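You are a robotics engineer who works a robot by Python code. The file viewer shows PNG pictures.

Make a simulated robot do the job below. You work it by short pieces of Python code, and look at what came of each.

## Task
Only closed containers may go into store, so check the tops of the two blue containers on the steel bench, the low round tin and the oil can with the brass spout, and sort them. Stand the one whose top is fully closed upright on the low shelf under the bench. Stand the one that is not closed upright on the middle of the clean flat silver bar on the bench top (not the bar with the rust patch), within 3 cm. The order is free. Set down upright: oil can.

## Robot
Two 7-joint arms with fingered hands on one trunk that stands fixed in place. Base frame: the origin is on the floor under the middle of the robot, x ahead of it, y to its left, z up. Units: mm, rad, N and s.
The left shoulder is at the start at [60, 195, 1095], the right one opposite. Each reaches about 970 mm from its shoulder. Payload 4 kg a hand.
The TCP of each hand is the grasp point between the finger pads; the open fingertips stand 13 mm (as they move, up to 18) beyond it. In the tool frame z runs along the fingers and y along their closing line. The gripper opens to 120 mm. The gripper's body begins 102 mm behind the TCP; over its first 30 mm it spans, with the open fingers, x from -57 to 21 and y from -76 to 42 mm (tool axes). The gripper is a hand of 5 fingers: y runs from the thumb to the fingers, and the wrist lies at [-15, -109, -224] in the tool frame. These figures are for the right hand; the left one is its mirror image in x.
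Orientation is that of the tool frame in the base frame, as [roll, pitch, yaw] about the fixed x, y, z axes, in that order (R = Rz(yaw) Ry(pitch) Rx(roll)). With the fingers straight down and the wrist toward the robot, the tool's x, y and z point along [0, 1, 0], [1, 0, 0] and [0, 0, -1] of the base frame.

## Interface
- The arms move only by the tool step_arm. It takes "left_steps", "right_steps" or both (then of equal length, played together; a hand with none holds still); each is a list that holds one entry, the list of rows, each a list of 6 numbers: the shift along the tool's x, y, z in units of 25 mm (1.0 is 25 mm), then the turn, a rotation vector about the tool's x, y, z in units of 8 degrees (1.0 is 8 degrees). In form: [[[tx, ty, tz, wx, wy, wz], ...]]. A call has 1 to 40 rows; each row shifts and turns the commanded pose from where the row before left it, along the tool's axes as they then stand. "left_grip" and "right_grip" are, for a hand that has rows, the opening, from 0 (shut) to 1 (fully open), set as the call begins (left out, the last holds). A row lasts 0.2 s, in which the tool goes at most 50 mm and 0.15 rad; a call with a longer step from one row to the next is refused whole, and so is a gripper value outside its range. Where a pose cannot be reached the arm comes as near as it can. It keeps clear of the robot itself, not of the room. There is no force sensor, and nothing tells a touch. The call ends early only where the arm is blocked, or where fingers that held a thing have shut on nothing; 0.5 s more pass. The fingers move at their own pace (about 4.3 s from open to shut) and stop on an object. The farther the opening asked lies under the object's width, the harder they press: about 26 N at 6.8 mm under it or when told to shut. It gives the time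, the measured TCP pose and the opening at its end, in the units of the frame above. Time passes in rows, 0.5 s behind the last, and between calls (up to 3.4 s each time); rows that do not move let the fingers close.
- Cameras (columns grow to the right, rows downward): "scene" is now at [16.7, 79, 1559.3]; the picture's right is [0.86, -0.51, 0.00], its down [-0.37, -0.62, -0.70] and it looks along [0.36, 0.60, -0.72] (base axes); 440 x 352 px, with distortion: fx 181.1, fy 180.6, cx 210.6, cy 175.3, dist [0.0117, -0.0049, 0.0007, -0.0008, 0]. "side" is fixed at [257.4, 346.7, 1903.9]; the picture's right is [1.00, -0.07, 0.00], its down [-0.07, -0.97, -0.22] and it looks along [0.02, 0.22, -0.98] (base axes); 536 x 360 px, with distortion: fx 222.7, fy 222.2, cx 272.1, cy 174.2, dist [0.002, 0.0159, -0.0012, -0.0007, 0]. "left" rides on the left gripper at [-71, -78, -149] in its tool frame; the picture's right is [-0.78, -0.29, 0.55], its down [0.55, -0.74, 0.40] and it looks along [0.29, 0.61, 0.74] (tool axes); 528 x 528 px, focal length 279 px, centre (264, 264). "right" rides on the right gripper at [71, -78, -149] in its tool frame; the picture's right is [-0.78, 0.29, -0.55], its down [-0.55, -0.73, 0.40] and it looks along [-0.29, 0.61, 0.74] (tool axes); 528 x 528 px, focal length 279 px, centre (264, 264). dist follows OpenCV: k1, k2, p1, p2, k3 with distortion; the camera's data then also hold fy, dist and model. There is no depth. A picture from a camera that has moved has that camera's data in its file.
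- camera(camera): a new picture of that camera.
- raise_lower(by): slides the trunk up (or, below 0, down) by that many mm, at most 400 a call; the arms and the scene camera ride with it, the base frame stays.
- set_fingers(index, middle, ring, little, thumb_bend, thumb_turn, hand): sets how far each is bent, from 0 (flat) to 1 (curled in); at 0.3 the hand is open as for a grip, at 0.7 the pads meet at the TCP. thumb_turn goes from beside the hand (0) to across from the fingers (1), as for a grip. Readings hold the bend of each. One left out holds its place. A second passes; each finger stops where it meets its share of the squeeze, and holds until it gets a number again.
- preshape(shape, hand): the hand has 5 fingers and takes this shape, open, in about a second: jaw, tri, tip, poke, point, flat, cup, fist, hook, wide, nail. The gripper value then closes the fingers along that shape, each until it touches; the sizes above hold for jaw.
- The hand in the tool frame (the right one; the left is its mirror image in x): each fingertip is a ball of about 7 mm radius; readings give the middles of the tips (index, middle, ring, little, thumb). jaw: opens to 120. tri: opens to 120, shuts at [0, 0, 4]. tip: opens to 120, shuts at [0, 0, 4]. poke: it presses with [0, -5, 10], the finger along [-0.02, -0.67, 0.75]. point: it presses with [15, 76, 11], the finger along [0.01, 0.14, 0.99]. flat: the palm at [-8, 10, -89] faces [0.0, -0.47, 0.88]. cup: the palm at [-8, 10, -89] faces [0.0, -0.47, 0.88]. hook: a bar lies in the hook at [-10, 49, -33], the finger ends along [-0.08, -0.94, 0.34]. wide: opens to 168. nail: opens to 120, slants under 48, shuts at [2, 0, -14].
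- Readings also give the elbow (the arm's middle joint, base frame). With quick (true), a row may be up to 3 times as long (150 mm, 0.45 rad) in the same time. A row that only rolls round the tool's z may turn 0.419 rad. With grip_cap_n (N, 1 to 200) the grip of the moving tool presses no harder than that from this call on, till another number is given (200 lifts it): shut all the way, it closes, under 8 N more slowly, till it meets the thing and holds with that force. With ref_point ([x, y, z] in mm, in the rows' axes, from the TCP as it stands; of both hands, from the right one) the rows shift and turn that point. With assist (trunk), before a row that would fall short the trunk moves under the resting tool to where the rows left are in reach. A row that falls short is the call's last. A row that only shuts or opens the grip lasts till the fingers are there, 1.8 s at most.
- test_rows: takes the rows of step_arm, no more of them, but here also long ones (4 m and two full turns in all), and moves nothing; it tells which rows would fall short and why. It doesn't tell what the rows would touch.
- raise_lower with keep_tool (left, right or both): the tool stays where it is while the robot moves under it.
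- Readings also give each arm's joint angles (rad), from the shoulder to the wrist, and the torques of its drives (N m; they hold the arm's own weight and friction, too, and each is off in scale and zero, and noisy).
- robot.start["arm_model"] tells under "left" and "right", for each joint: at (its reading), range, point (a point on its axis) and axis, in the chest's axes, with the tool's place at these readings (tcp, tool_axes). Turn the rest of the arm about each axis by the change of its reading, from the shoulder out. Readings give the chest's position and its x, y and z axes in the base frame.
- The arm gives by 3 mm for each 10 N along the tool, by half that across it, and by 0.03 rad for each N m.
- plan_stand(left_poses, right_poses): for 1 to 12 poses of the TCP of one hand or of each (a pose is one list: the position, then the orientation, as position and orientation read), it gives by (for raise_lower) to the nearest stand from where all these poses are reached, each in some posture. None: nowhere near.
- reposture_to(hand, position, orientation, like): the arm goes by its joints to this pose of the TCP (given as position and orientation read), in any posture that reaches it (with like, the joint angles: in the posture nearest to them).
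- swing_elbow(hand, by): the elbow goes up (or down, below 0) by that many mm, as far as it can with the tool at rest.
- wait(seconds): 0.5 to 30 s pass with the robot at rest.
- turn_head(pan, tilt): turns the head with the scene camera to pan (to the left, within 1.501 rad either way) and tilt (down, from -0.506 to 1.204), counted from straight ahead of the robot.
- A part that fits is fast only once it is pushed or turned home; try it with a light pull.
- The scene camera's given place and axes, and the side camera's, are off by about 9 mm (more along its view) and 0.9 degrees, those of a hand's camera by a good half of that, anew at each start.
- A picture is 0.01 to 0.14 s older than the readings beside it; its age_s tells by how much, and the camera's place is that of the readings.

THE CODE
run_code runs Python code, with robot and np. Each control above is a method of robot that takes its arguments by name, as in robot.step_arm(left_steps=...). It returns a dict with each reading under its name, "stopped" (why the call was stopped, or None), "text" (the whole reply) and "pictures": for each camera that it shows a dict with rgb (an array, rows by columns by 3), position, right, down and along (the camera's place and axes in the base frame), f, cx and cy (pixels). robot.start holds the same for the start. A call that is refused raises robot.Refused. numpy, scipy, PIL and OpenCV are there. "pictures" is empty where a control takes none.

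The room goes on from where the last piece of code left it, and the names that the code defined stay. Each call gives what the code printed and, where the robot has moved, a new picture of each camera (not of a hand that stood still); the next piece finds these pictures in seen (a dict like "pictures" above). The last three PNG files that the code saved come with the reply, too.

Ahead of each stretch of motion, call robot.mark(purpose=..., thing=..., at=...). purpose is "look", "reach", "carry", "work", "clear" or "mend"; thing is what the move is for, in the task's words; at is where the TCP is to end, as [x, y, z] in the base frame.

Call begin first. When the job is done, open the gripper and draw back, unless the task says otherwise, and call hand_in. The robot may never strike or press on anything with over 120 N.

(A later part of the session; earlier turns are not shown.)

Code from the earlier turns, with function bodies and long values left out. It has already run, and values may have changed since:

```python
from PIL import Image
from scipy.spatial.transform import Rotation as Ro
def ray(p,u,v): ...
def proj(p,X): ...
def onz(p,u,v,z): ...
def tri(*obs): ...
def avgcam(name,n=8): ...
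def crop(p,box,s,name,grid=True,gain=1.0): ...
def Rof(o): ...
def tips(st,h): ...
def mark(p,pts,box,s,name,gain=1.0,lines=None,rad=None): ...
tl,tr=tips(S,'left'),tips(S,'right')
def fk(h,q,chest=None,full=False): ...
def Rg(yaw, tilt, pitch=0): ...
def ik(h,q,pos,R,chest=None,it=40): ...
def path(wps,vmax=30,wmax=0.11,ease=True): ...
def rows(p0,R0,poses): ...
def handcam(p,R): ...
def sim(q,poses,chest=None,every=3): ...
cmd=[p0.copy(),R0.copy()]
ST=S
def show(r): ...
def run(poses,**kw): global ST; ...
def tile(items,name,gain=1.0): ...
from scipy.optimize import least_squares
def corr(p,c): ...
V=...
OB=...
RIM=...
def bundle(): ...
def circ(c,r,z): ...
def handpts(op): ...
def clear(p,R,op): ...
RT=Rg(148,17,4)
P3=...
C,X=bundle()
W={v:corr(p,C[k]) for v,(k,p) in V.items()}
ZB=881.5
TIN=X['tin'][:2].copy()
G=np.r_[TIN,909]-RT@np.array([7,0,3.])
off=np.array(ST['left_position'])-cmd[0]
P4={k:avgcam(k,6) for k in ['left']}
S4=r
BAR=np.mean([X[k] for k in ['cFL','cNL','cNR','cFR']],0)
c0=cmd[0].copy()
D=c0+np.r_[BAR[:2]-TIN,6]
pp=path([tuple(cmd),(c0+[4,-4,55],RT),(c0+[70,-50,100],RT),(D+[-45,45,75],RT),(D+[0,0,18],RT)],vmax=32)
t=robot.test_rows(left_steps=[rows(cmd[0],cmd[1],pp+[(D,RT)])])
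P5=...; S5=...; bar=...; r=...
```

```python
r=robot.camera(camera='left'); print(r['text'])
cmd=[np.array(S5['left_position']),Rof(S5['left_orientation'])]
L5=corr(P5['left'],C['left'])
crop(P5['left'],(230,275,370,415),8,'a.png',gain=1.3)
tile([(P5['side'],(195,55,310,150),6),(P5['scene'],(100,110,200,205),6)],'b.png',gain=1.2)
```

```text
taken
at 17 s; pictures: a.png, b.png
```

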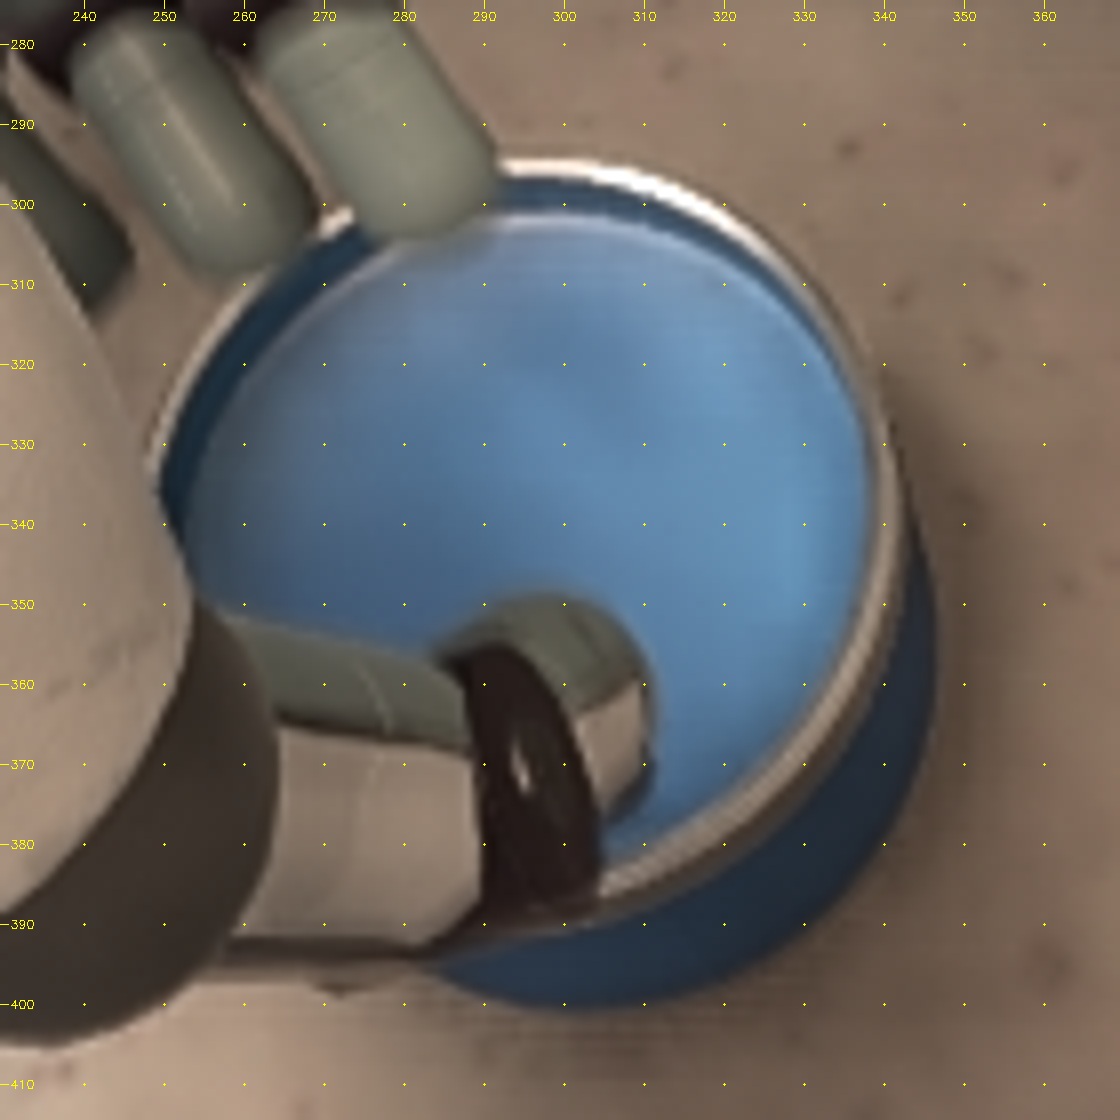

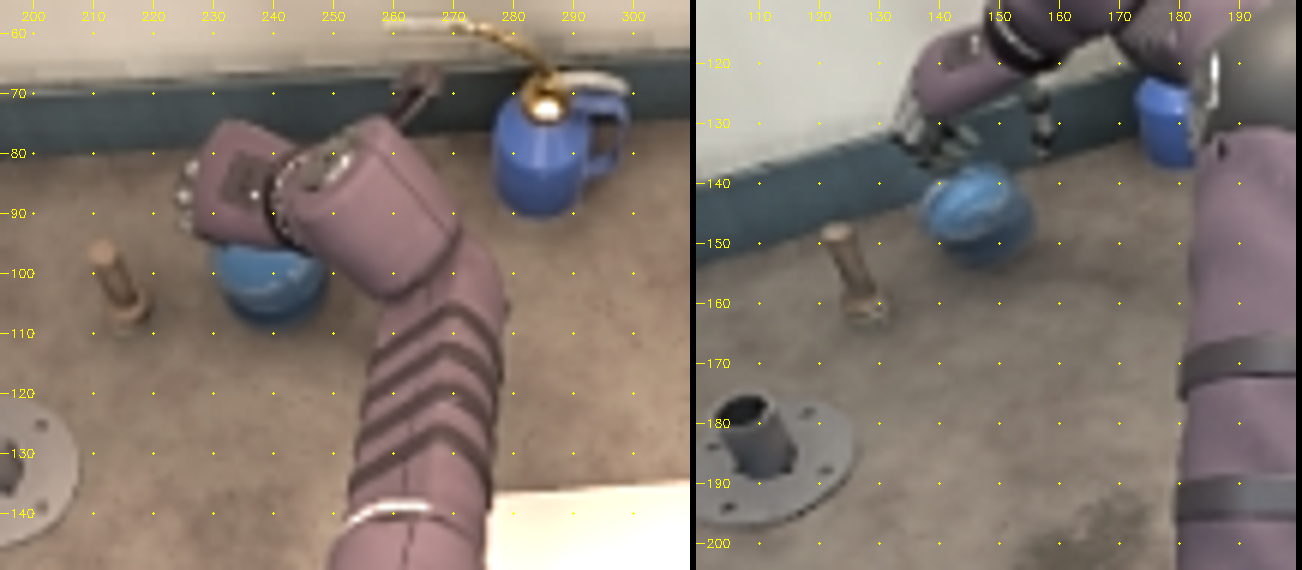

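```python
P6={k:avgcam(k,8) for k in ['scene','side','left']}
L6=corr(P6['left'],C['left'])
print(L6['position'],L5['position'])
def fitrim(p,uvs,z):
    Q=np.array([onz(p,*uv,z) for uv in uvs])[:,:2]
    s=least_squares(lambda x:np.linalg.norm(Q-x[:2],axis=1)-x[2],np.r_[Q.mean(0),44]); return s.x,np.abs(s.fun).max()
c,e=fitrim(L5,[(249,330),(253,319.5),(259,311),(271,302),(298,295.2),(310,297),(320,301.7),(330,310),(337.5,323),(340.3,340),(336.5,357),(328,370.5),(318,379.5),(306,385.5)],931.1);print(c,e)
mark(L6,[],(220,265,380,425),6,'a.png',lines=[circ(c,44,931.1),circ(c,43.2,ZB)],gain=1.3)
tile([(S5['pictures']['left'],(200,240,400,440),3),(S5['pictures']['scene'],(115,120,175,170),8),(P6['scene'],(115,120,175,170),8)],'b.png',gain=1.2)
tile([(P6['side'],(180,50,330,180),7)],'c.png')
```

```text
[ 264.44847119  903.25829213 1169.65057477] [ 264.44853184  903.25824046 1169.74957007]
[154.99807347 944.49445153  44.03188778] 0.7040412957262632
Traceback (most recent call last):
  File "code22", line 10, in <module>
    tile([(S5['pictures']['left'],(200,240,400,440),3),(S5['pictures']['scene'],(115,120,175,170),8),(P6['scene'],(115,120,175,170),8)],'b.png',gain=1.2)
           ~~~~~~~~~~~~~~^^^^^^^^
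KeyError: 'left'
at 17 s; pictures: a.png
```

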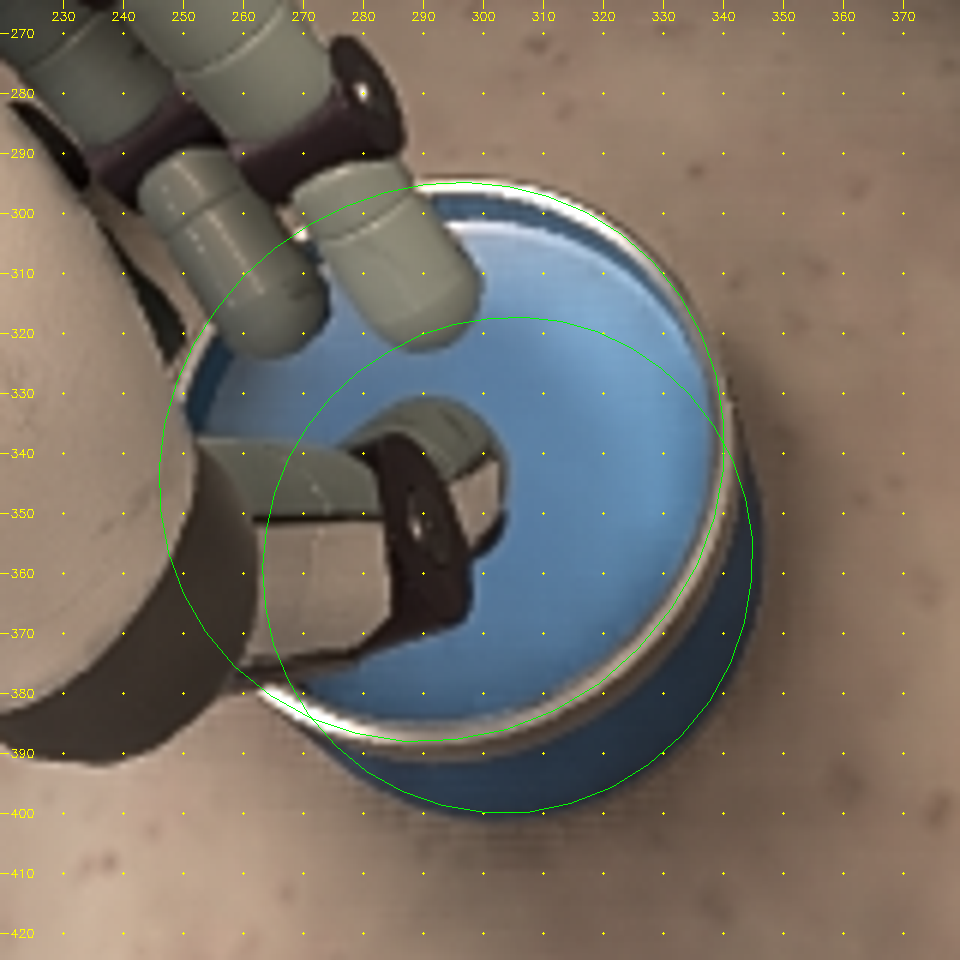

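```python
def run(poses,**kw):
    global ST
    r=robot.step_arm(left_steps=[rows(cmd[0],cmd[1],poses)],**kw)
    ST=r; show(r)
    if r['stopped']:
        print(r['text'][:400]); cmd[0],cmd[1]=np.array(r['left_position']),Rof(r['left_orientation'])
    else:
        cmd[0],cmd[1]=poses[-1][0].copy(),poses[-1][1].copy()
    print('err',(np.array(r['left_position'])-cmd[0]).round(1),np.degrees(Ro.from_matrix(Rof(r['left_orientation'])@cmd[1].T).as_rotvec()).round(2))
    return r
TIN=c[:2].copy()
RT=Rg(146,7,0)
G=np.r_[TIN,899]-RT@np.array([4.5,0,4.5])
print(G,np.round(clear(G,RT,112)))
robot.mark(purpose='mend',thing='low round tin',at=[float(v) for v in G])
pp=path([tuple(cmd),(G+[0,0,48],RT)],vmax=4.6);print(len(pp))
r=run(pp,left_grip=112/120)
P7=avgcam('left',4)
mark(corr(P7,C['left']),tips(r,'left'),(140,220,400,490),4,'a.png',lines=[circ(TIN,44,931.1),circ(TIN,43.2,ZB)],gain=1.3)
```

```text
[157.18901679 947.74265858 904.01486973] [25. 83. 92.  7.]
17
stopped None
time 21.1
left_position [156.5, 946.2, 953.9]
left_orientation [-3.141, 0.125, -2.163]
left_opening 108.1
left_bend [0.33, 0.33, 0.33, 0.33, 0.36, 0.98]
left_fingertips [[-5.5, 62.7, 4.2], [11.3, 63.0, 5.3], [27.4, 63.0, -0.6], [43.4, 64.9, -16.4], [-0.1, -63.0, 2.4]]
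left_joint angles [0.958, 0.757, -0.567, 0.937, -0.379, 0.918, 1.557]
left_joint torques [-3.78, -23.14, -3.04, -9.53, -1.39, -0.11, 0.1]
left_elbow [195.0, 489.7, 1237.0]
chest position [2.1, 2.8, 1095.0]
trunk travel left (down, up) [-517.0, 73.0]
err [-0.7 -1.5  1.9] [ 0.12 -0.12  0.07]
at 21 s; pictures: scene, left, side, a.png
```

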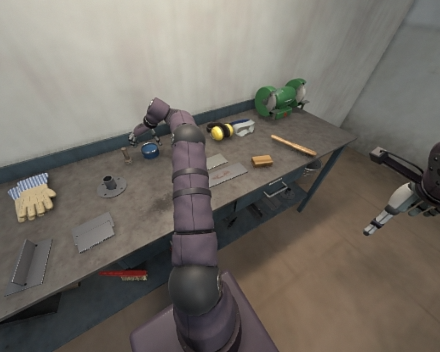

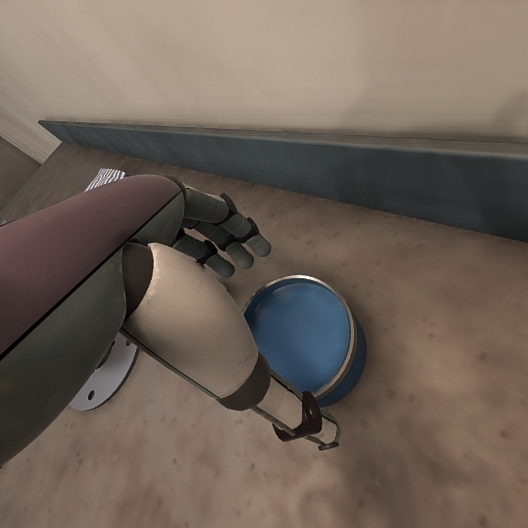

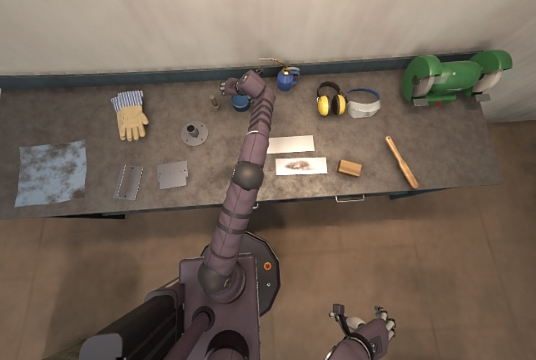

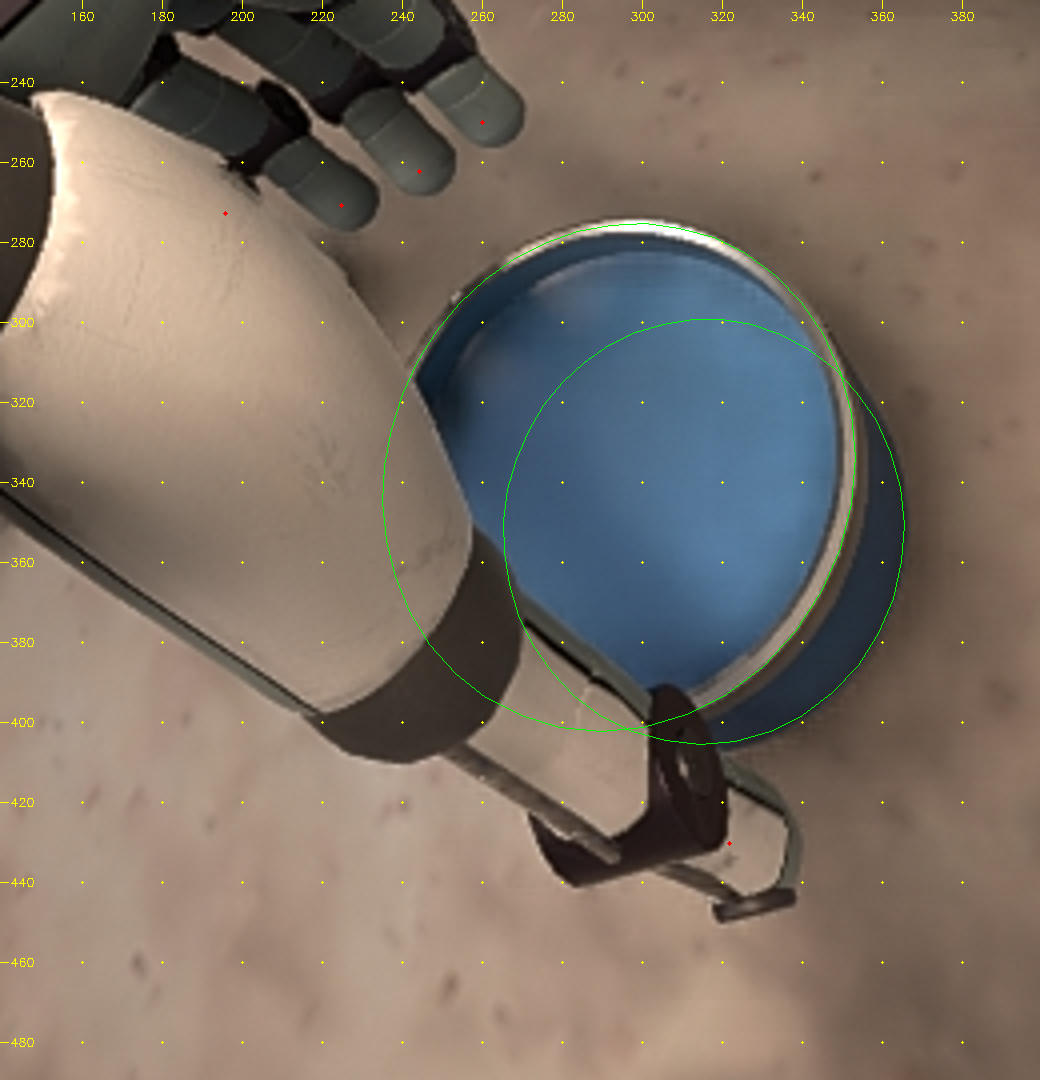

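```python
off=np.array(ST['left_position'])-cmd[0]
r=run(path([tuple(cmd),(G-off,RT)],vmax=18))
if r['stopped'] is None and np.linalg.norm(np.array(r['left_position'])-G)<4:
    r=run([tuple(cmd)]*5,left_grip=0.0,grip_cap_n=200)
    P8=avgcam('left',4); S8=r; c0=cmd[0].copy()
    D=c0+np.r_[BAR[:2]-TIN,6]
    robot.mark(purpose='carry',thing='low round tin',at=[float(v) for v in D+off])
    r=run(path([tuple(cmd),(c0+[0,0,16],RT)],vmax=8))
    P9=avgcam('left',4); S9=r
    def held(st0,st):
        Rm=Rof(st['left_orientation'])@Rof(st0['left_orientation']).T
        return lambda Q:(Q-np.array(st0['left_position']))@Rm.T+np.array(st['left_position'])
    T=held(S8,r)
    a=mark(corr(P8,C['left']),tips(S8,'left'),(180,215,370,440),4,'a.png',lines=[circ(TIN,44,931.1),circ(TIN,43.2,ZB)],gain=1.3)
    b=mark(corr(P9,C['left']),tips(r,'left'),(180,215,370,440),4,'a.png',lines=[T(circ(TIN,44,931.1)),T(circ(TIN,43.2,ZB))],gain=1.3)
    Image.fromarray(np.hstack([a,b])).save('a.png')
```

```text
stopped None
time 22.6
left_position [157.0, 949.6, 903.2]
left_orientation [-3.139, 0.125, -2.164]
left_opening 108.1
left_bend [0.33, 0.33, 0.33, 0.33, 0.36, 0.98]
left_fingertips [[-5.5, 62.7, 4.2], [11.3, 63.0, 5.3], [27.4, 63.0, -0.6], [43.4, 64.9, -16.4], [-0.1, -63.0, 2.4]]
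left_joint angles [0.974, 0.834, -0.572, 0.942, -0.368, 0.85, 1.599]
left_joint torques [-4.12, -23.95, -3.64, -9.32, -1.42, -0.22, 0.17]
left_elbow [201.1, 499.1, 1211.6]
chest position [2.1, 2.9, 1095.0]
trunk travel left (down, up) [-517.0, 73.0]
err [-0.9  0.3  1.1] [ 0.05 -0.21 -0.01]
stopped None
time 25.2
left_position [157.3, 949.6, 903.1]
left_orientation [-3.139, 0.125, -2.164]
left_opening 83.0
left_bend [0.44, 0.42, 0.45, 0.46, 0.42, 0.99]
left_fingertips [[-6.7, 47.2, 4.9], [11.3, 48.5, 4.0], [27.8, 45.6, 0.2], [42.7, 46.3, -14.8], [-1.2, -46.9, 4.6]]
left_joint angles [0.974, 0.834, -0.572, 0.942, -0.368, 0.85, 1.597]
left_joint torques [-3.85, -24.28, -4.09, -8.92, -1.53, -0.16, 0.16]
left_elbow [201.1, 499.1, 1211.6]
chest position [2.2, 2.8, 1095.0]
trunk travel left (down, up) [-517.0, 73.0]
err [-0.6  0.3  1. ] [ 0.05 -0.21 -0.01]
stopped None
time 26.5
left_position [158.1, 948.3, 919.1]
left_orientation [-3.139, 0.125, -2.164]
left_opening 83.3
left_bend [0.44, 0.42, 0.45, 0.46, 0.42, 0.99]
left_fingertips [[-6.7, 47.2, 4.9], [10.7, 49.0, 4.8], [27.8, 45.6, 0.2], [42.7, 46.3, -14.8], [-0.6, -46.3, 3.7]]
left_joint angles [0.967, 0.812, -0.574, 0.942, -0.368, 0.871, 1.585]
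left_joint torques [-4.29, -26.02, -3.89, -10.53, -1.72, -0.17, 0.12]
left_elbow [201.3, 494.8, 1218.6]
chest position [2.1, 3.1, 1095.0]
trunk travel left (down, up) [-517.0, 73.0]
err [ 0.2 -1.   1. ] [ 0.05 -0.21 -0.01]
at 26 s; pictures: scene, left, side, a.png
```

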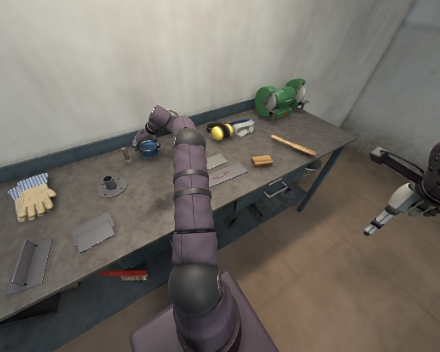

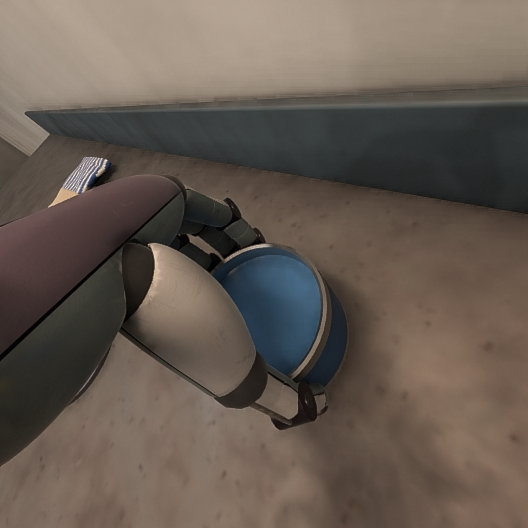

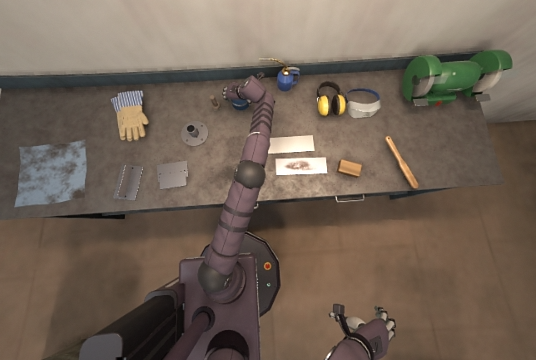

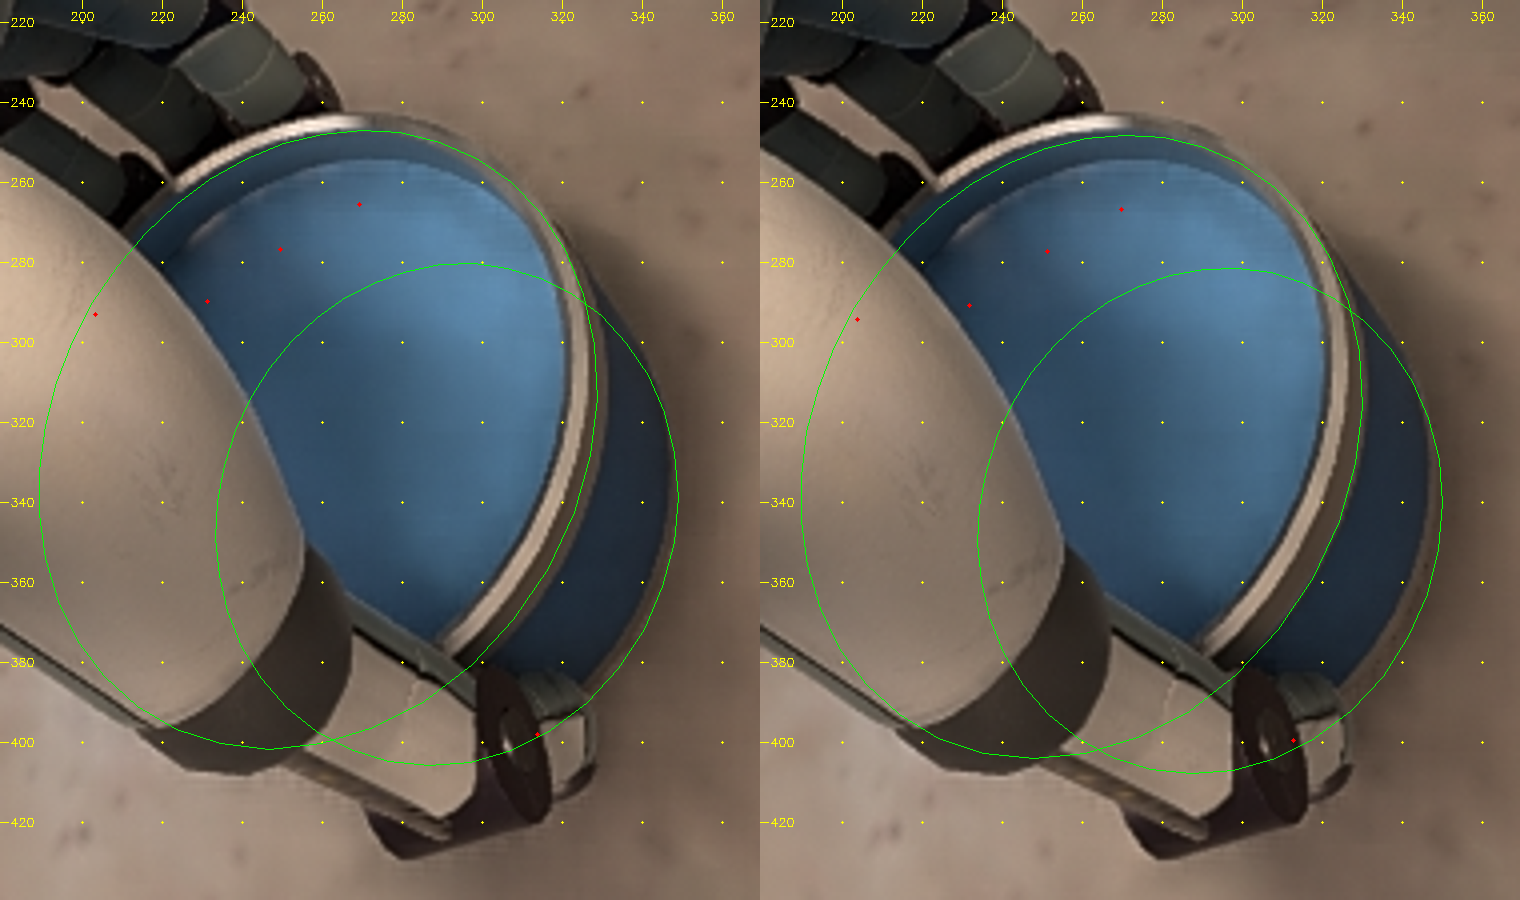

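```python
pp=path([tuple(cmd),(c0+[25,-27,28],RT),(D+[-25,27,22],RT),(D+[0,0,9],RT)],vmax=24)
r=run(pp)
P10={k:avgcam(k,4) for k in ['left','side']}; S10=r
T=held(S8,r)
mark(corr(P10['left'],C['left']),[],(0,0,528,528),2,'a.png',lines=[T(circ(TIN,44,931.1)),T(circ(TIN,43.2,ZB)),bar])
print(T(np.r_[TIN,ZB]))
```

```text
stopped None
time 30.2
left_position [373.5, 714.3, 919.2]
left_orientation [-3.141, 0.118, -2.164]
left_opening 83.3
left_bend [0.44, 0.42, 0.45, 0.46, 0.42, 0.99]
left_fingertips [[-6.7, 47.2, 4.9], [10.7, 49.0, 4.8], [27.8, 45.6, 0.2], [42.7, 46.3, -14.8], [-0.6, -46.3, 3.7]]
left_joint angles [0.096, 0.686, -0.899, 1.607, -0.494, 0.888, 2.159]
left_joint torques [-7.75, -16.41, -3.84, -8.16, -1.42, 0.47, 0.16]
left_elbow [298.4, 332.7, 1319.6]
chest position [1.9, 1.2, 1095.5]
trunk travel left (down, up) [-517.0, 73.0]
err [-0.6 -0.9  2.1] [-0.22  0.11  0.01]
[371.07934737 709.09256997 897.63733309]
at 30 s; pictures: scene, left, side, a.png
```

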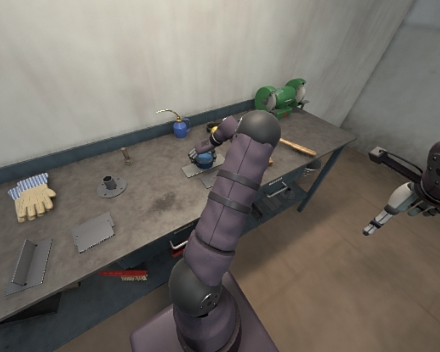

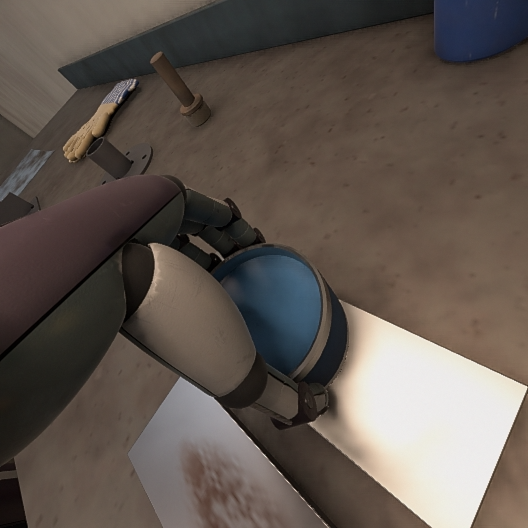

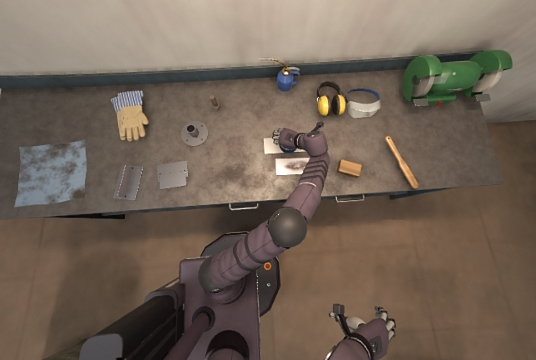

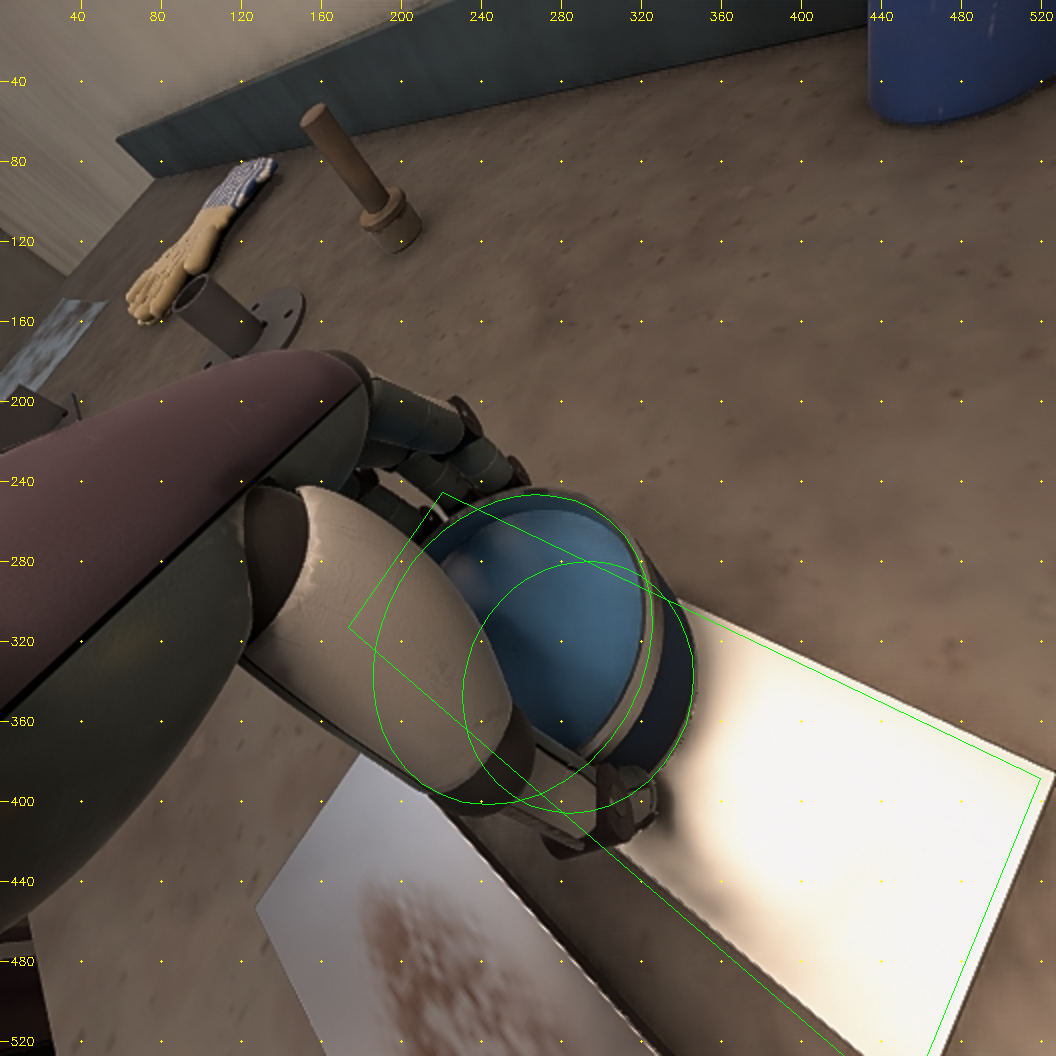

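```python
r=run(path([tuple(cmd),(cmd[0]+[1.5,2.5,-11],RT)],vmax=6))
robot.mark(purpose='clear',thing='low round tin',at=[float(v) for v in np.array(r['left_position'])+[0,0,70]])
r=run([tuple(cmd)]*2,left_grip=110/120)
P11={k:avgcam(k,4) for k in ['left','side','scene']}; S11=r
mark(corr(P11['left'],C['left']),[],(0,0,528,528),2,'a.png',lines=[circ(BAR,44,937),circ(BAR,43.2,887.3),bar])
crop(P11['scene'],(60,190,240,352),6,'b.png',gain=2.2)
```

```text
stopped None
time 31.2
left_position [375.2, 716.6, 911.0]
left_orientation [-3.141, 0.121, -2.164]
left_opening 83.1
left_bend [0.44, 0.42, 0.45, 0.46, 0.42, 1.0]
left_fingertips [[-7.1, 45.7, 4.6], [10.7, 49.0, 4.8], [27.8, 45.6, 0.2], [42.7, 46.3, -14.8], [-0.6, -46.3, 3.7]]
left_joint angles [0.115, 0.703, -0.887, 1.595, -0.485, 0.878, 2.159]
left_joint torques [-5.65, -13.76, -2.77, -6.89, -0.8, -0.1, 0.13]
left_elbow [298.8, 336.9, 1314.2]
chest position [1.1, 0.8, 1094.4]
trunk travel left (down, up) [-517.0, 73.0]
err [-0.4 -1.1  4.9] [-0.07  0.01  0.01]
stopped None
time 33.1
left_position [375.6, 717.7, 907.2]
left_orientation [-3.141, 0.117, -2.165]
left_opening 109.8
left_bend [0.33, 0.33, 0.33, 0.34, 0.33, 0.97]
left_fingertips [[-6.5, 62.7, 4.7], [10.9, 63.3, 4.7], [28.3, 63.0, 0.6], [43.0, 65.3, -15.5], [0.1, -61.4, 3.3]]
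left_joint angles [0.12, 0.712, -0.885, 1.592, -0.483, 0.874, 2.159]
left_joint torques [-7.28, -15.85, -3.92, -7.48, -1.21, 0.34, 0.16]
left_elbow [303.5, 334.4, 1312.1]
chest position [1.7, 2.1, 1094.6]
trunk travel left (down, up) [-517.0, 73.0]
err [-0.   0.   1.1] [-0.26  0.14 -0.05]
at 33 s; pictures: scene, left, side, a.png, b.png
```

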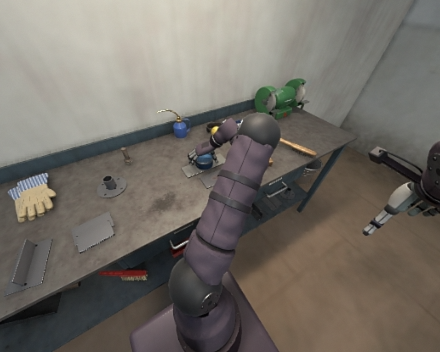

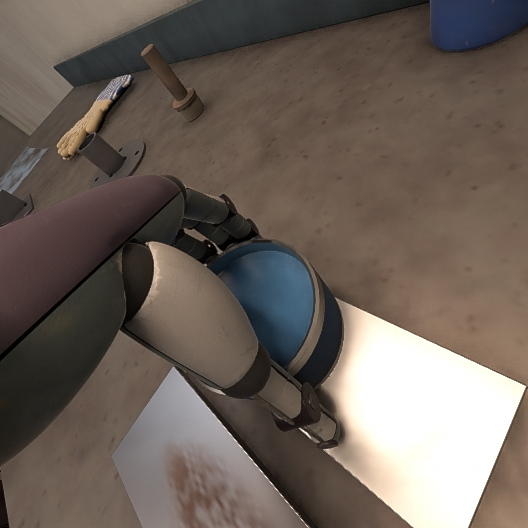

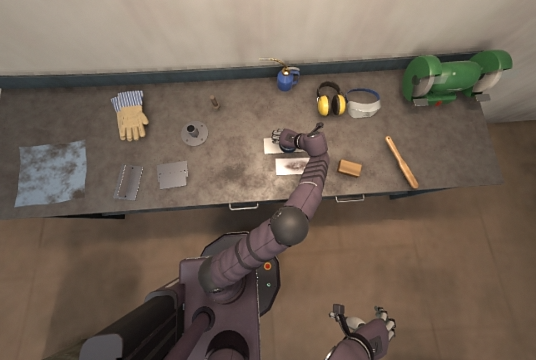

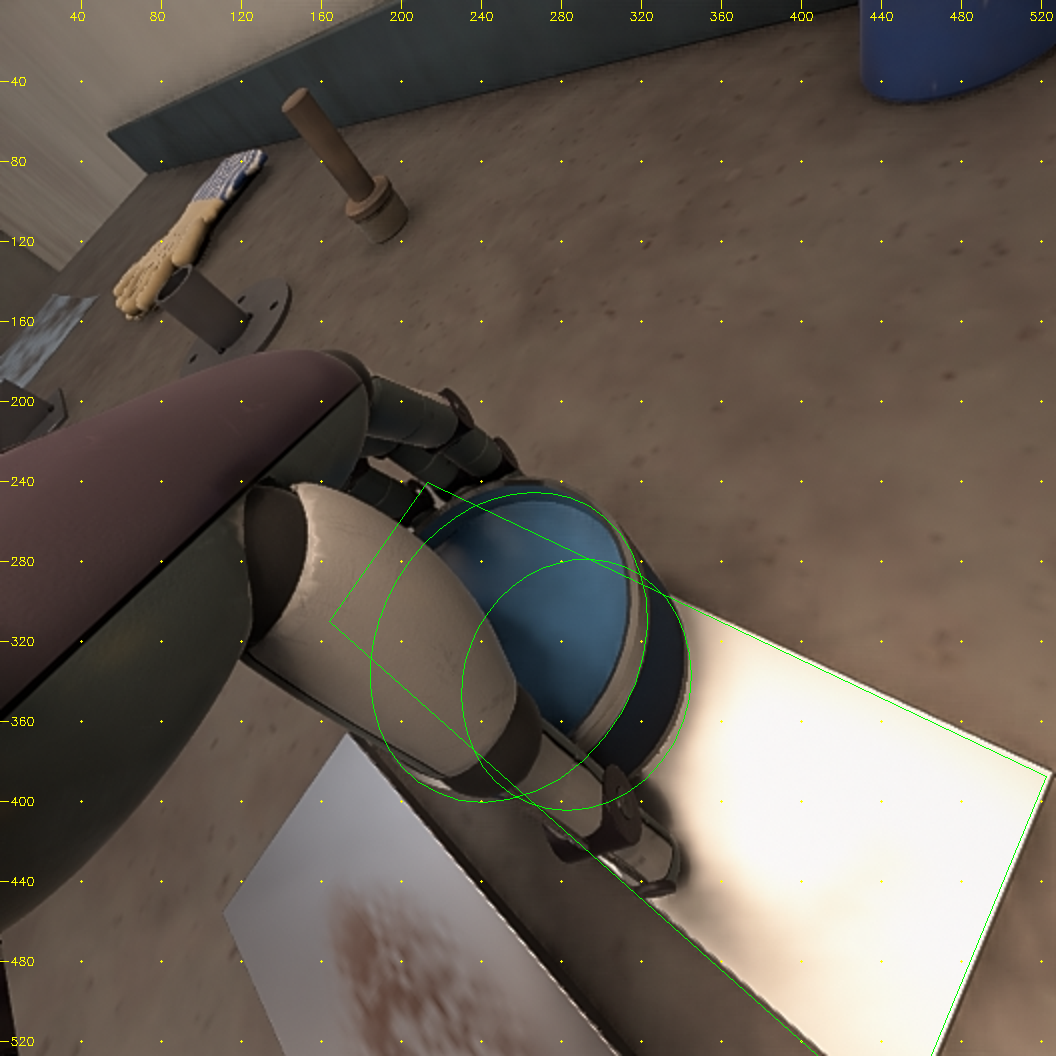

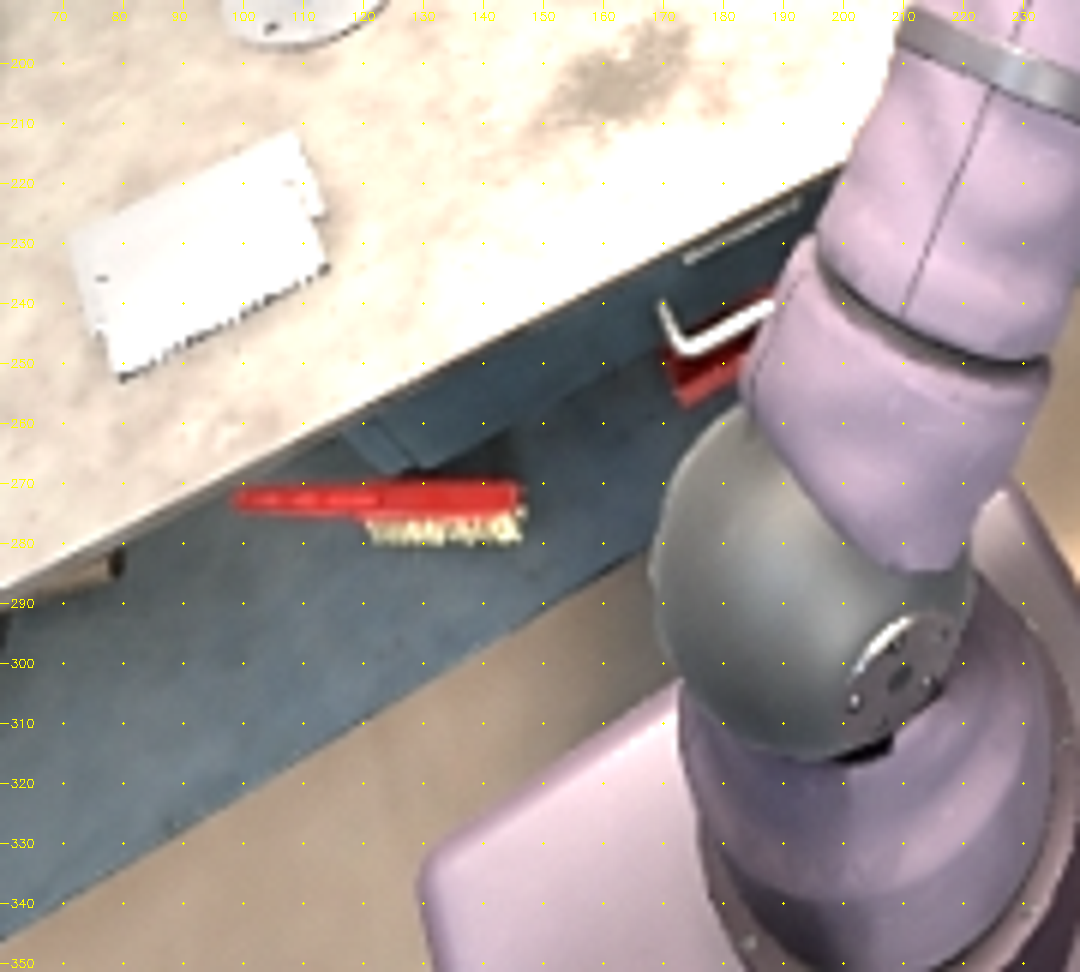

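```python
L11=corr(P11['left'],C['left']); L10=corr(P10['left'],C['left'])
# silhouette rays tangent to body
sil=[(W['L1'],(373,172)),(W['L1'],(376.5,195)),(W['L1'],(430,165)),(W['L1'],(430.3,190)),(L11,(429.5,10)),(L11,(429.7,30)),(L10,(433.5,15)),(L10,(434,40)),(W['L0'],(110,394.2)),(W['L0'],(130,394.5)),(W['L0'],(122,350.5)),(W['L0'],(140,355)),(W['sd'],(276.6,80)),(W['sd'],(292.5,80))]
def f(x):
    r=[]
    for p,uv in sil:
        o,d=ray(p,*uv); d2=d[:2]/np.linalg.norm(d[:2]); v=x[:2]-o[:2]
        r.append((abs(v[0]*d2[1]-v[1]*d2[0])-x[2])*(0.4 if p is W['sd'] else 1))
    return r
s=least_squares(f,[376,1032,38]); print(s.x,np.round(s.fun,1)); CAN=s.x[:2]; RC=s.x[2]
# plane of spout/handle
u=np.r_[CAN-X['spout'][:2],0]; u/=np.linalg.norm(u); nrm=np.array([-u[1],u[0],0]); print('handle dir',np.degrees(np.arctan2(u[1],u[0])))
def onplane(p,uv):
    o,d=ray(p,*uv); Q=o+d*np.dot(np.r_[CAN,0]-o,nrm)/np.dot(d,nrm); return round(np.dot(Q-np.r_[CAN,0],u)),round(Q[2]-ZB)
print('handle',[onplane(W['L1'],p) for p in [(414,130),(432,124),(440,128),(440,160),(431,173)]])
print('handle side',[onplane(W['sd'],p) for p in [(297.5,72),(297.5,80),(293,83)]])
print('lever',[onplane(W['L1'],p) for p in [(405,121),(422,108),(439,107)]])
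print('spout',[onplane(W['L1'],p) for p in [(394,120),(383,109),(365,105),(345,109),(325,118),(304,130.5)]])
ls=[circ(CAN,RC,ZB),circ(CAN,RC,ZB+68),circ(CAN,19,ZB+98),circ(CAN,19,ZB+111)]
a=mark(W['L1'],[],(295,85,460,225),6,'a.png',lines=ls,gain=1.3)
for z in (240,270,300):
    print(z,'edge',[onz(W['sc'],*p,z).round() for p in [(54,351),(153,289),(210,256),(250,230),(295,202)]],[onz(W['R0'],*p,z).round() for p in [(1,285),(60,234),(120,180)]])
    print({n:onz(W['sc'],*p,z+5).round()[:2].tolist() for n,p in dict(redtip=(99,273),redbr=(146,280),redbr2=(122,280),pipe=(79,283),blk=(56,312),pen1=(227,227),pen2=(236,217),x=(200,243),redbox=(173,257),t1=(247,207),t2=(258,219)).items()})
```

```text
[ 379.96192798 1038.52219597   39.20062864] [-0.7 -0.3  0.4  0.7  1.3  1.1 -1.1 -1.7  1.2  0.2  1.  -1.9  0.3 -0.1]
handle dir -3.1526619643960254
handle [(25, 105), (53, 99), (65, 87), (66, 33), (51, 18)]
handle side [(58, 90), (65, 30), (44, 6)]
lever [(13, 124), (38, 129), (63, 118)]
spout [(-3, 134), (-16, 155), (-39, 172), (-65, 180), (-93, 183), (-123, 182)]
240 edge [array([-649.,  492.,  240.]), array([-128.,  498.,  240.]), array([275., 486., 240.]), array([640., 495., 240.]), array([1149.,  499.,  240.])] [array([649., 493., 240.]), array([885., 488., 240.]), array([1236.,  487.,  240.])]
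{'redtip': [-396.0, 764.0], 'redbr': [-149.0, 567.0], 'redbr2': [-279.0, 645.0], 'pipe': [-511.0, 766.0], 'blk': [-635.0, 671.0], 'pen1': [500.0, 604.0], 'pen2': [613.0, 640.0], 'x': [258.0, 601.0], 'redbox': [52.0, 610.0], 't1': [751.0, 670.0], 't2': [755.0, 534.0]}
270 edge [array([-634.,  483.,  270.]), array([-125.,  489.,  270.]), array([269., 477., 270.]), array([626., 486., 270.]), array([1123.,  489.,  270.])] [array([642., 483., 270.]), array([872., 478., 270.]), array([1214.,  477.,  270.])]
{'redtip': [-386.0, 748.0], 'redbr': [-145.0, 556.0], 'redbr2': [-272.0, 633.0], 'pipe': [-498.0, 751.0], 'blk': [-620.0, 658.0], 'pen1': [489.0, 593.0], 'pen2': [599.0, 627.0], 'x': [253.0, 589.0], 'redbox': [51.0, 598.0], 't1': [734.0, 657.0], 't2': [738.0, 524.0]}
300 edge [array([-618.,  474.,  300.]), array([-121.,  479.,  300.]), array([263., 468., 300.]), array([612., 476., 300.]), array([1097.,  480.,  300.])] [array([635., 474., 300.]), array([859., 469., 300.]), array([1191.,  468.,  300.])]
{'redtip': [-377.0, 732.0], 'redbr': [-141.0, 545.0], 'redbr2': [-265.0, 620.0], 'pipe': [-486.0, 735.0], 'blk': [-604.0, 644.0], 'pen1': [478.0, 581.0], 'pen2': [586.0, 615.0], 'x': [248.0, 577.0], 'redbox': [51.0, 586.0], 't1': [718.0, 643.0], 't2': [721.0, 514.0]}
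at 33 s; pictures: a.png
```

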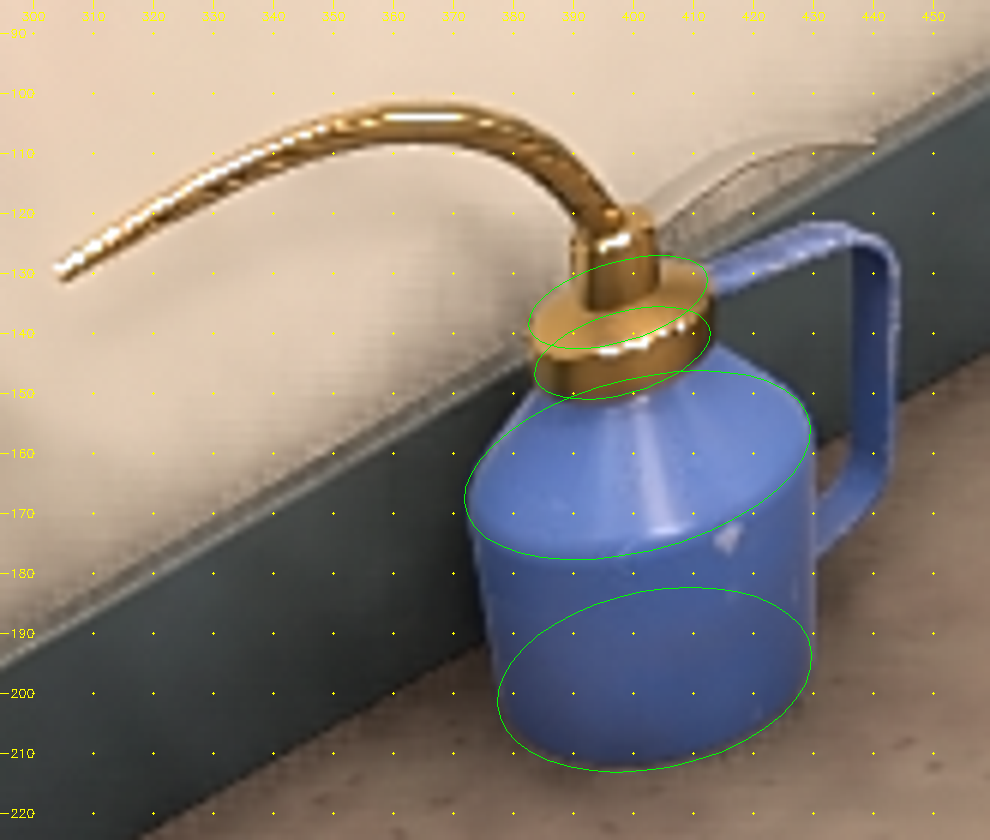

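```python
RO=Rg(144,58)
fw=-Rg(144,0)[:,0]
GO=np.r_[CAN,ZB+50]-2*fw
print(GO,np.linalg.norm(GO+RO@np.array([15,-109,-224])-np.array([61,196,1095])))
pg=GO-75*RO[:,2]
c0=cmd[0].copy()
pp=path([tuple(cmd),(c0+[0,0,48],RT),(c0+[-6,35,78],Rg(146,13)),(GO-125*RO[:,2]+[15,-5,-8],Rg(144,54)),(pg,RO)],vmax=30)
def cleartin(p,R,op):
    H=handpts(op); Q=H[:,:3]@R.T+p; r=H[:,3]
    d=np.linalg.norm(Q[:,:2]-BAR[:2],axis=1)-45; dz=Q[:,2]-938
    return (np.where((d<0)&(dz<0),np.maximum(d,dz),np.hypot(np.maximum(d,0),np.maximum(dz,0)))-r).min()
for p,R in pp+[(GO,RO)]: print(p.round(),round(cleartin(p,R,110)),np.round(clear(p,R,96)))
sim(ST['left_joint angles'],pp+[(GO,RO)])
t=robot.test_rows(left_steps=[rows(cmd[0],cmd[1],pp+[(GO,RO)])]);print(t['text'])
print(proj(handcam(pg,RO),[np.r_[CAN,ZB],np.r_[CAN,ZB+110],np.r_[CAN+[66,0],ZB+50]]))
```

```text
[ 378.78635748 1036.90416198  931.5       ] 683.7728390108242
[376. 718. 917.] 5 [314. 315. 324.  21.]
[376. 718. 938.] 7 [314. 316. 324.  41.]
[375. 720. 962.] 17 [313. 316. 323.  65.]
[371. 744. 982.] 32 [299. 296. 301.  84.]
[367. 768. 985.] 36 [283. 273. 279.  87.]
[360. 794. 987.] 41 [264. 247. 254.  85.]
[353. 822. 988.] 52 [245. 219. 227.  84.]
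[346. 850. 989.] 70 [227. 191. 198.  82.]
[340. 879. 989.] 93 [212. 162. 169.  81.]
[335. 907. 990.] 106 [199. 134. 140.  79.]
[332. 935. 990.] 105 [189. 108. 113.  77.]
[333. 960. 986.] 104 [184.  83.  88.  71.]
[338. 977. 976.] 97 [187.  64.  71.  60.]
[341. 985. 971.] 92 [190.  55.  62.  54.]
[ 379. 1037.  932.] 71 [233.   2.  11.  14.]
0 [376. 718. 917.] [ 0.12  0.7  -0.89  1.58 -0.49  0.89  2.15] 0.0 elb [ 301.  335. 1314.] wr [ 442.  622. 1138.]
3 [371. 744. 982.] [ 0.07  0.61 -0.95  1.56 -0.53  0.91  2.14] 0.0 elb [ 277.  332. 1339.] wr [ 428.  633. 1198.]
6 [353. 822. 988.] [ 0.1   0.67 -1.11  1.63 -0.6   0.52  2.33] 0.0 elb [ 288.  339. 1326.] wr [ 374.  662. 1178.]
9 [335. 907. 990.] [ 0.24  0.9  -1.28  1.59 -0.56  0.09  2.57] 0.0 elb [ 327.  362. 1259.] wr [ 323.  706. 1136.]
12 [338. 977. 976.] [ 0.43  1.15 -1.36  1.37 -0.41 -0.07  2.75] 0.0 elb [ 340.  401. 1167.] wr [ 311.  755. 1085.]
14 [ 379. 1037.  932.] [ 0.7   1.23 -1.16  0.9  -0.5   0.16  2.8 ] 0.0 elb [ 295.  460. 1110.] wr [ 350.  813. 1037.]
every row is in reach
left fingertips at the last pose, as now bent (base frame): [[333.0, 1079.0, 935.0], [327.0, 1072.0, 921.0], [319.0, 1062.0, 909.0], [305.0, 1045.0, 905.0], [430.0, 1002.0, 931.0]]
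[[293.80581631 372.47418164]
 [362.60049995 305.47491409]
 [386.52161698 404.05826406]]
at 33 s; pictures: scene, side
```

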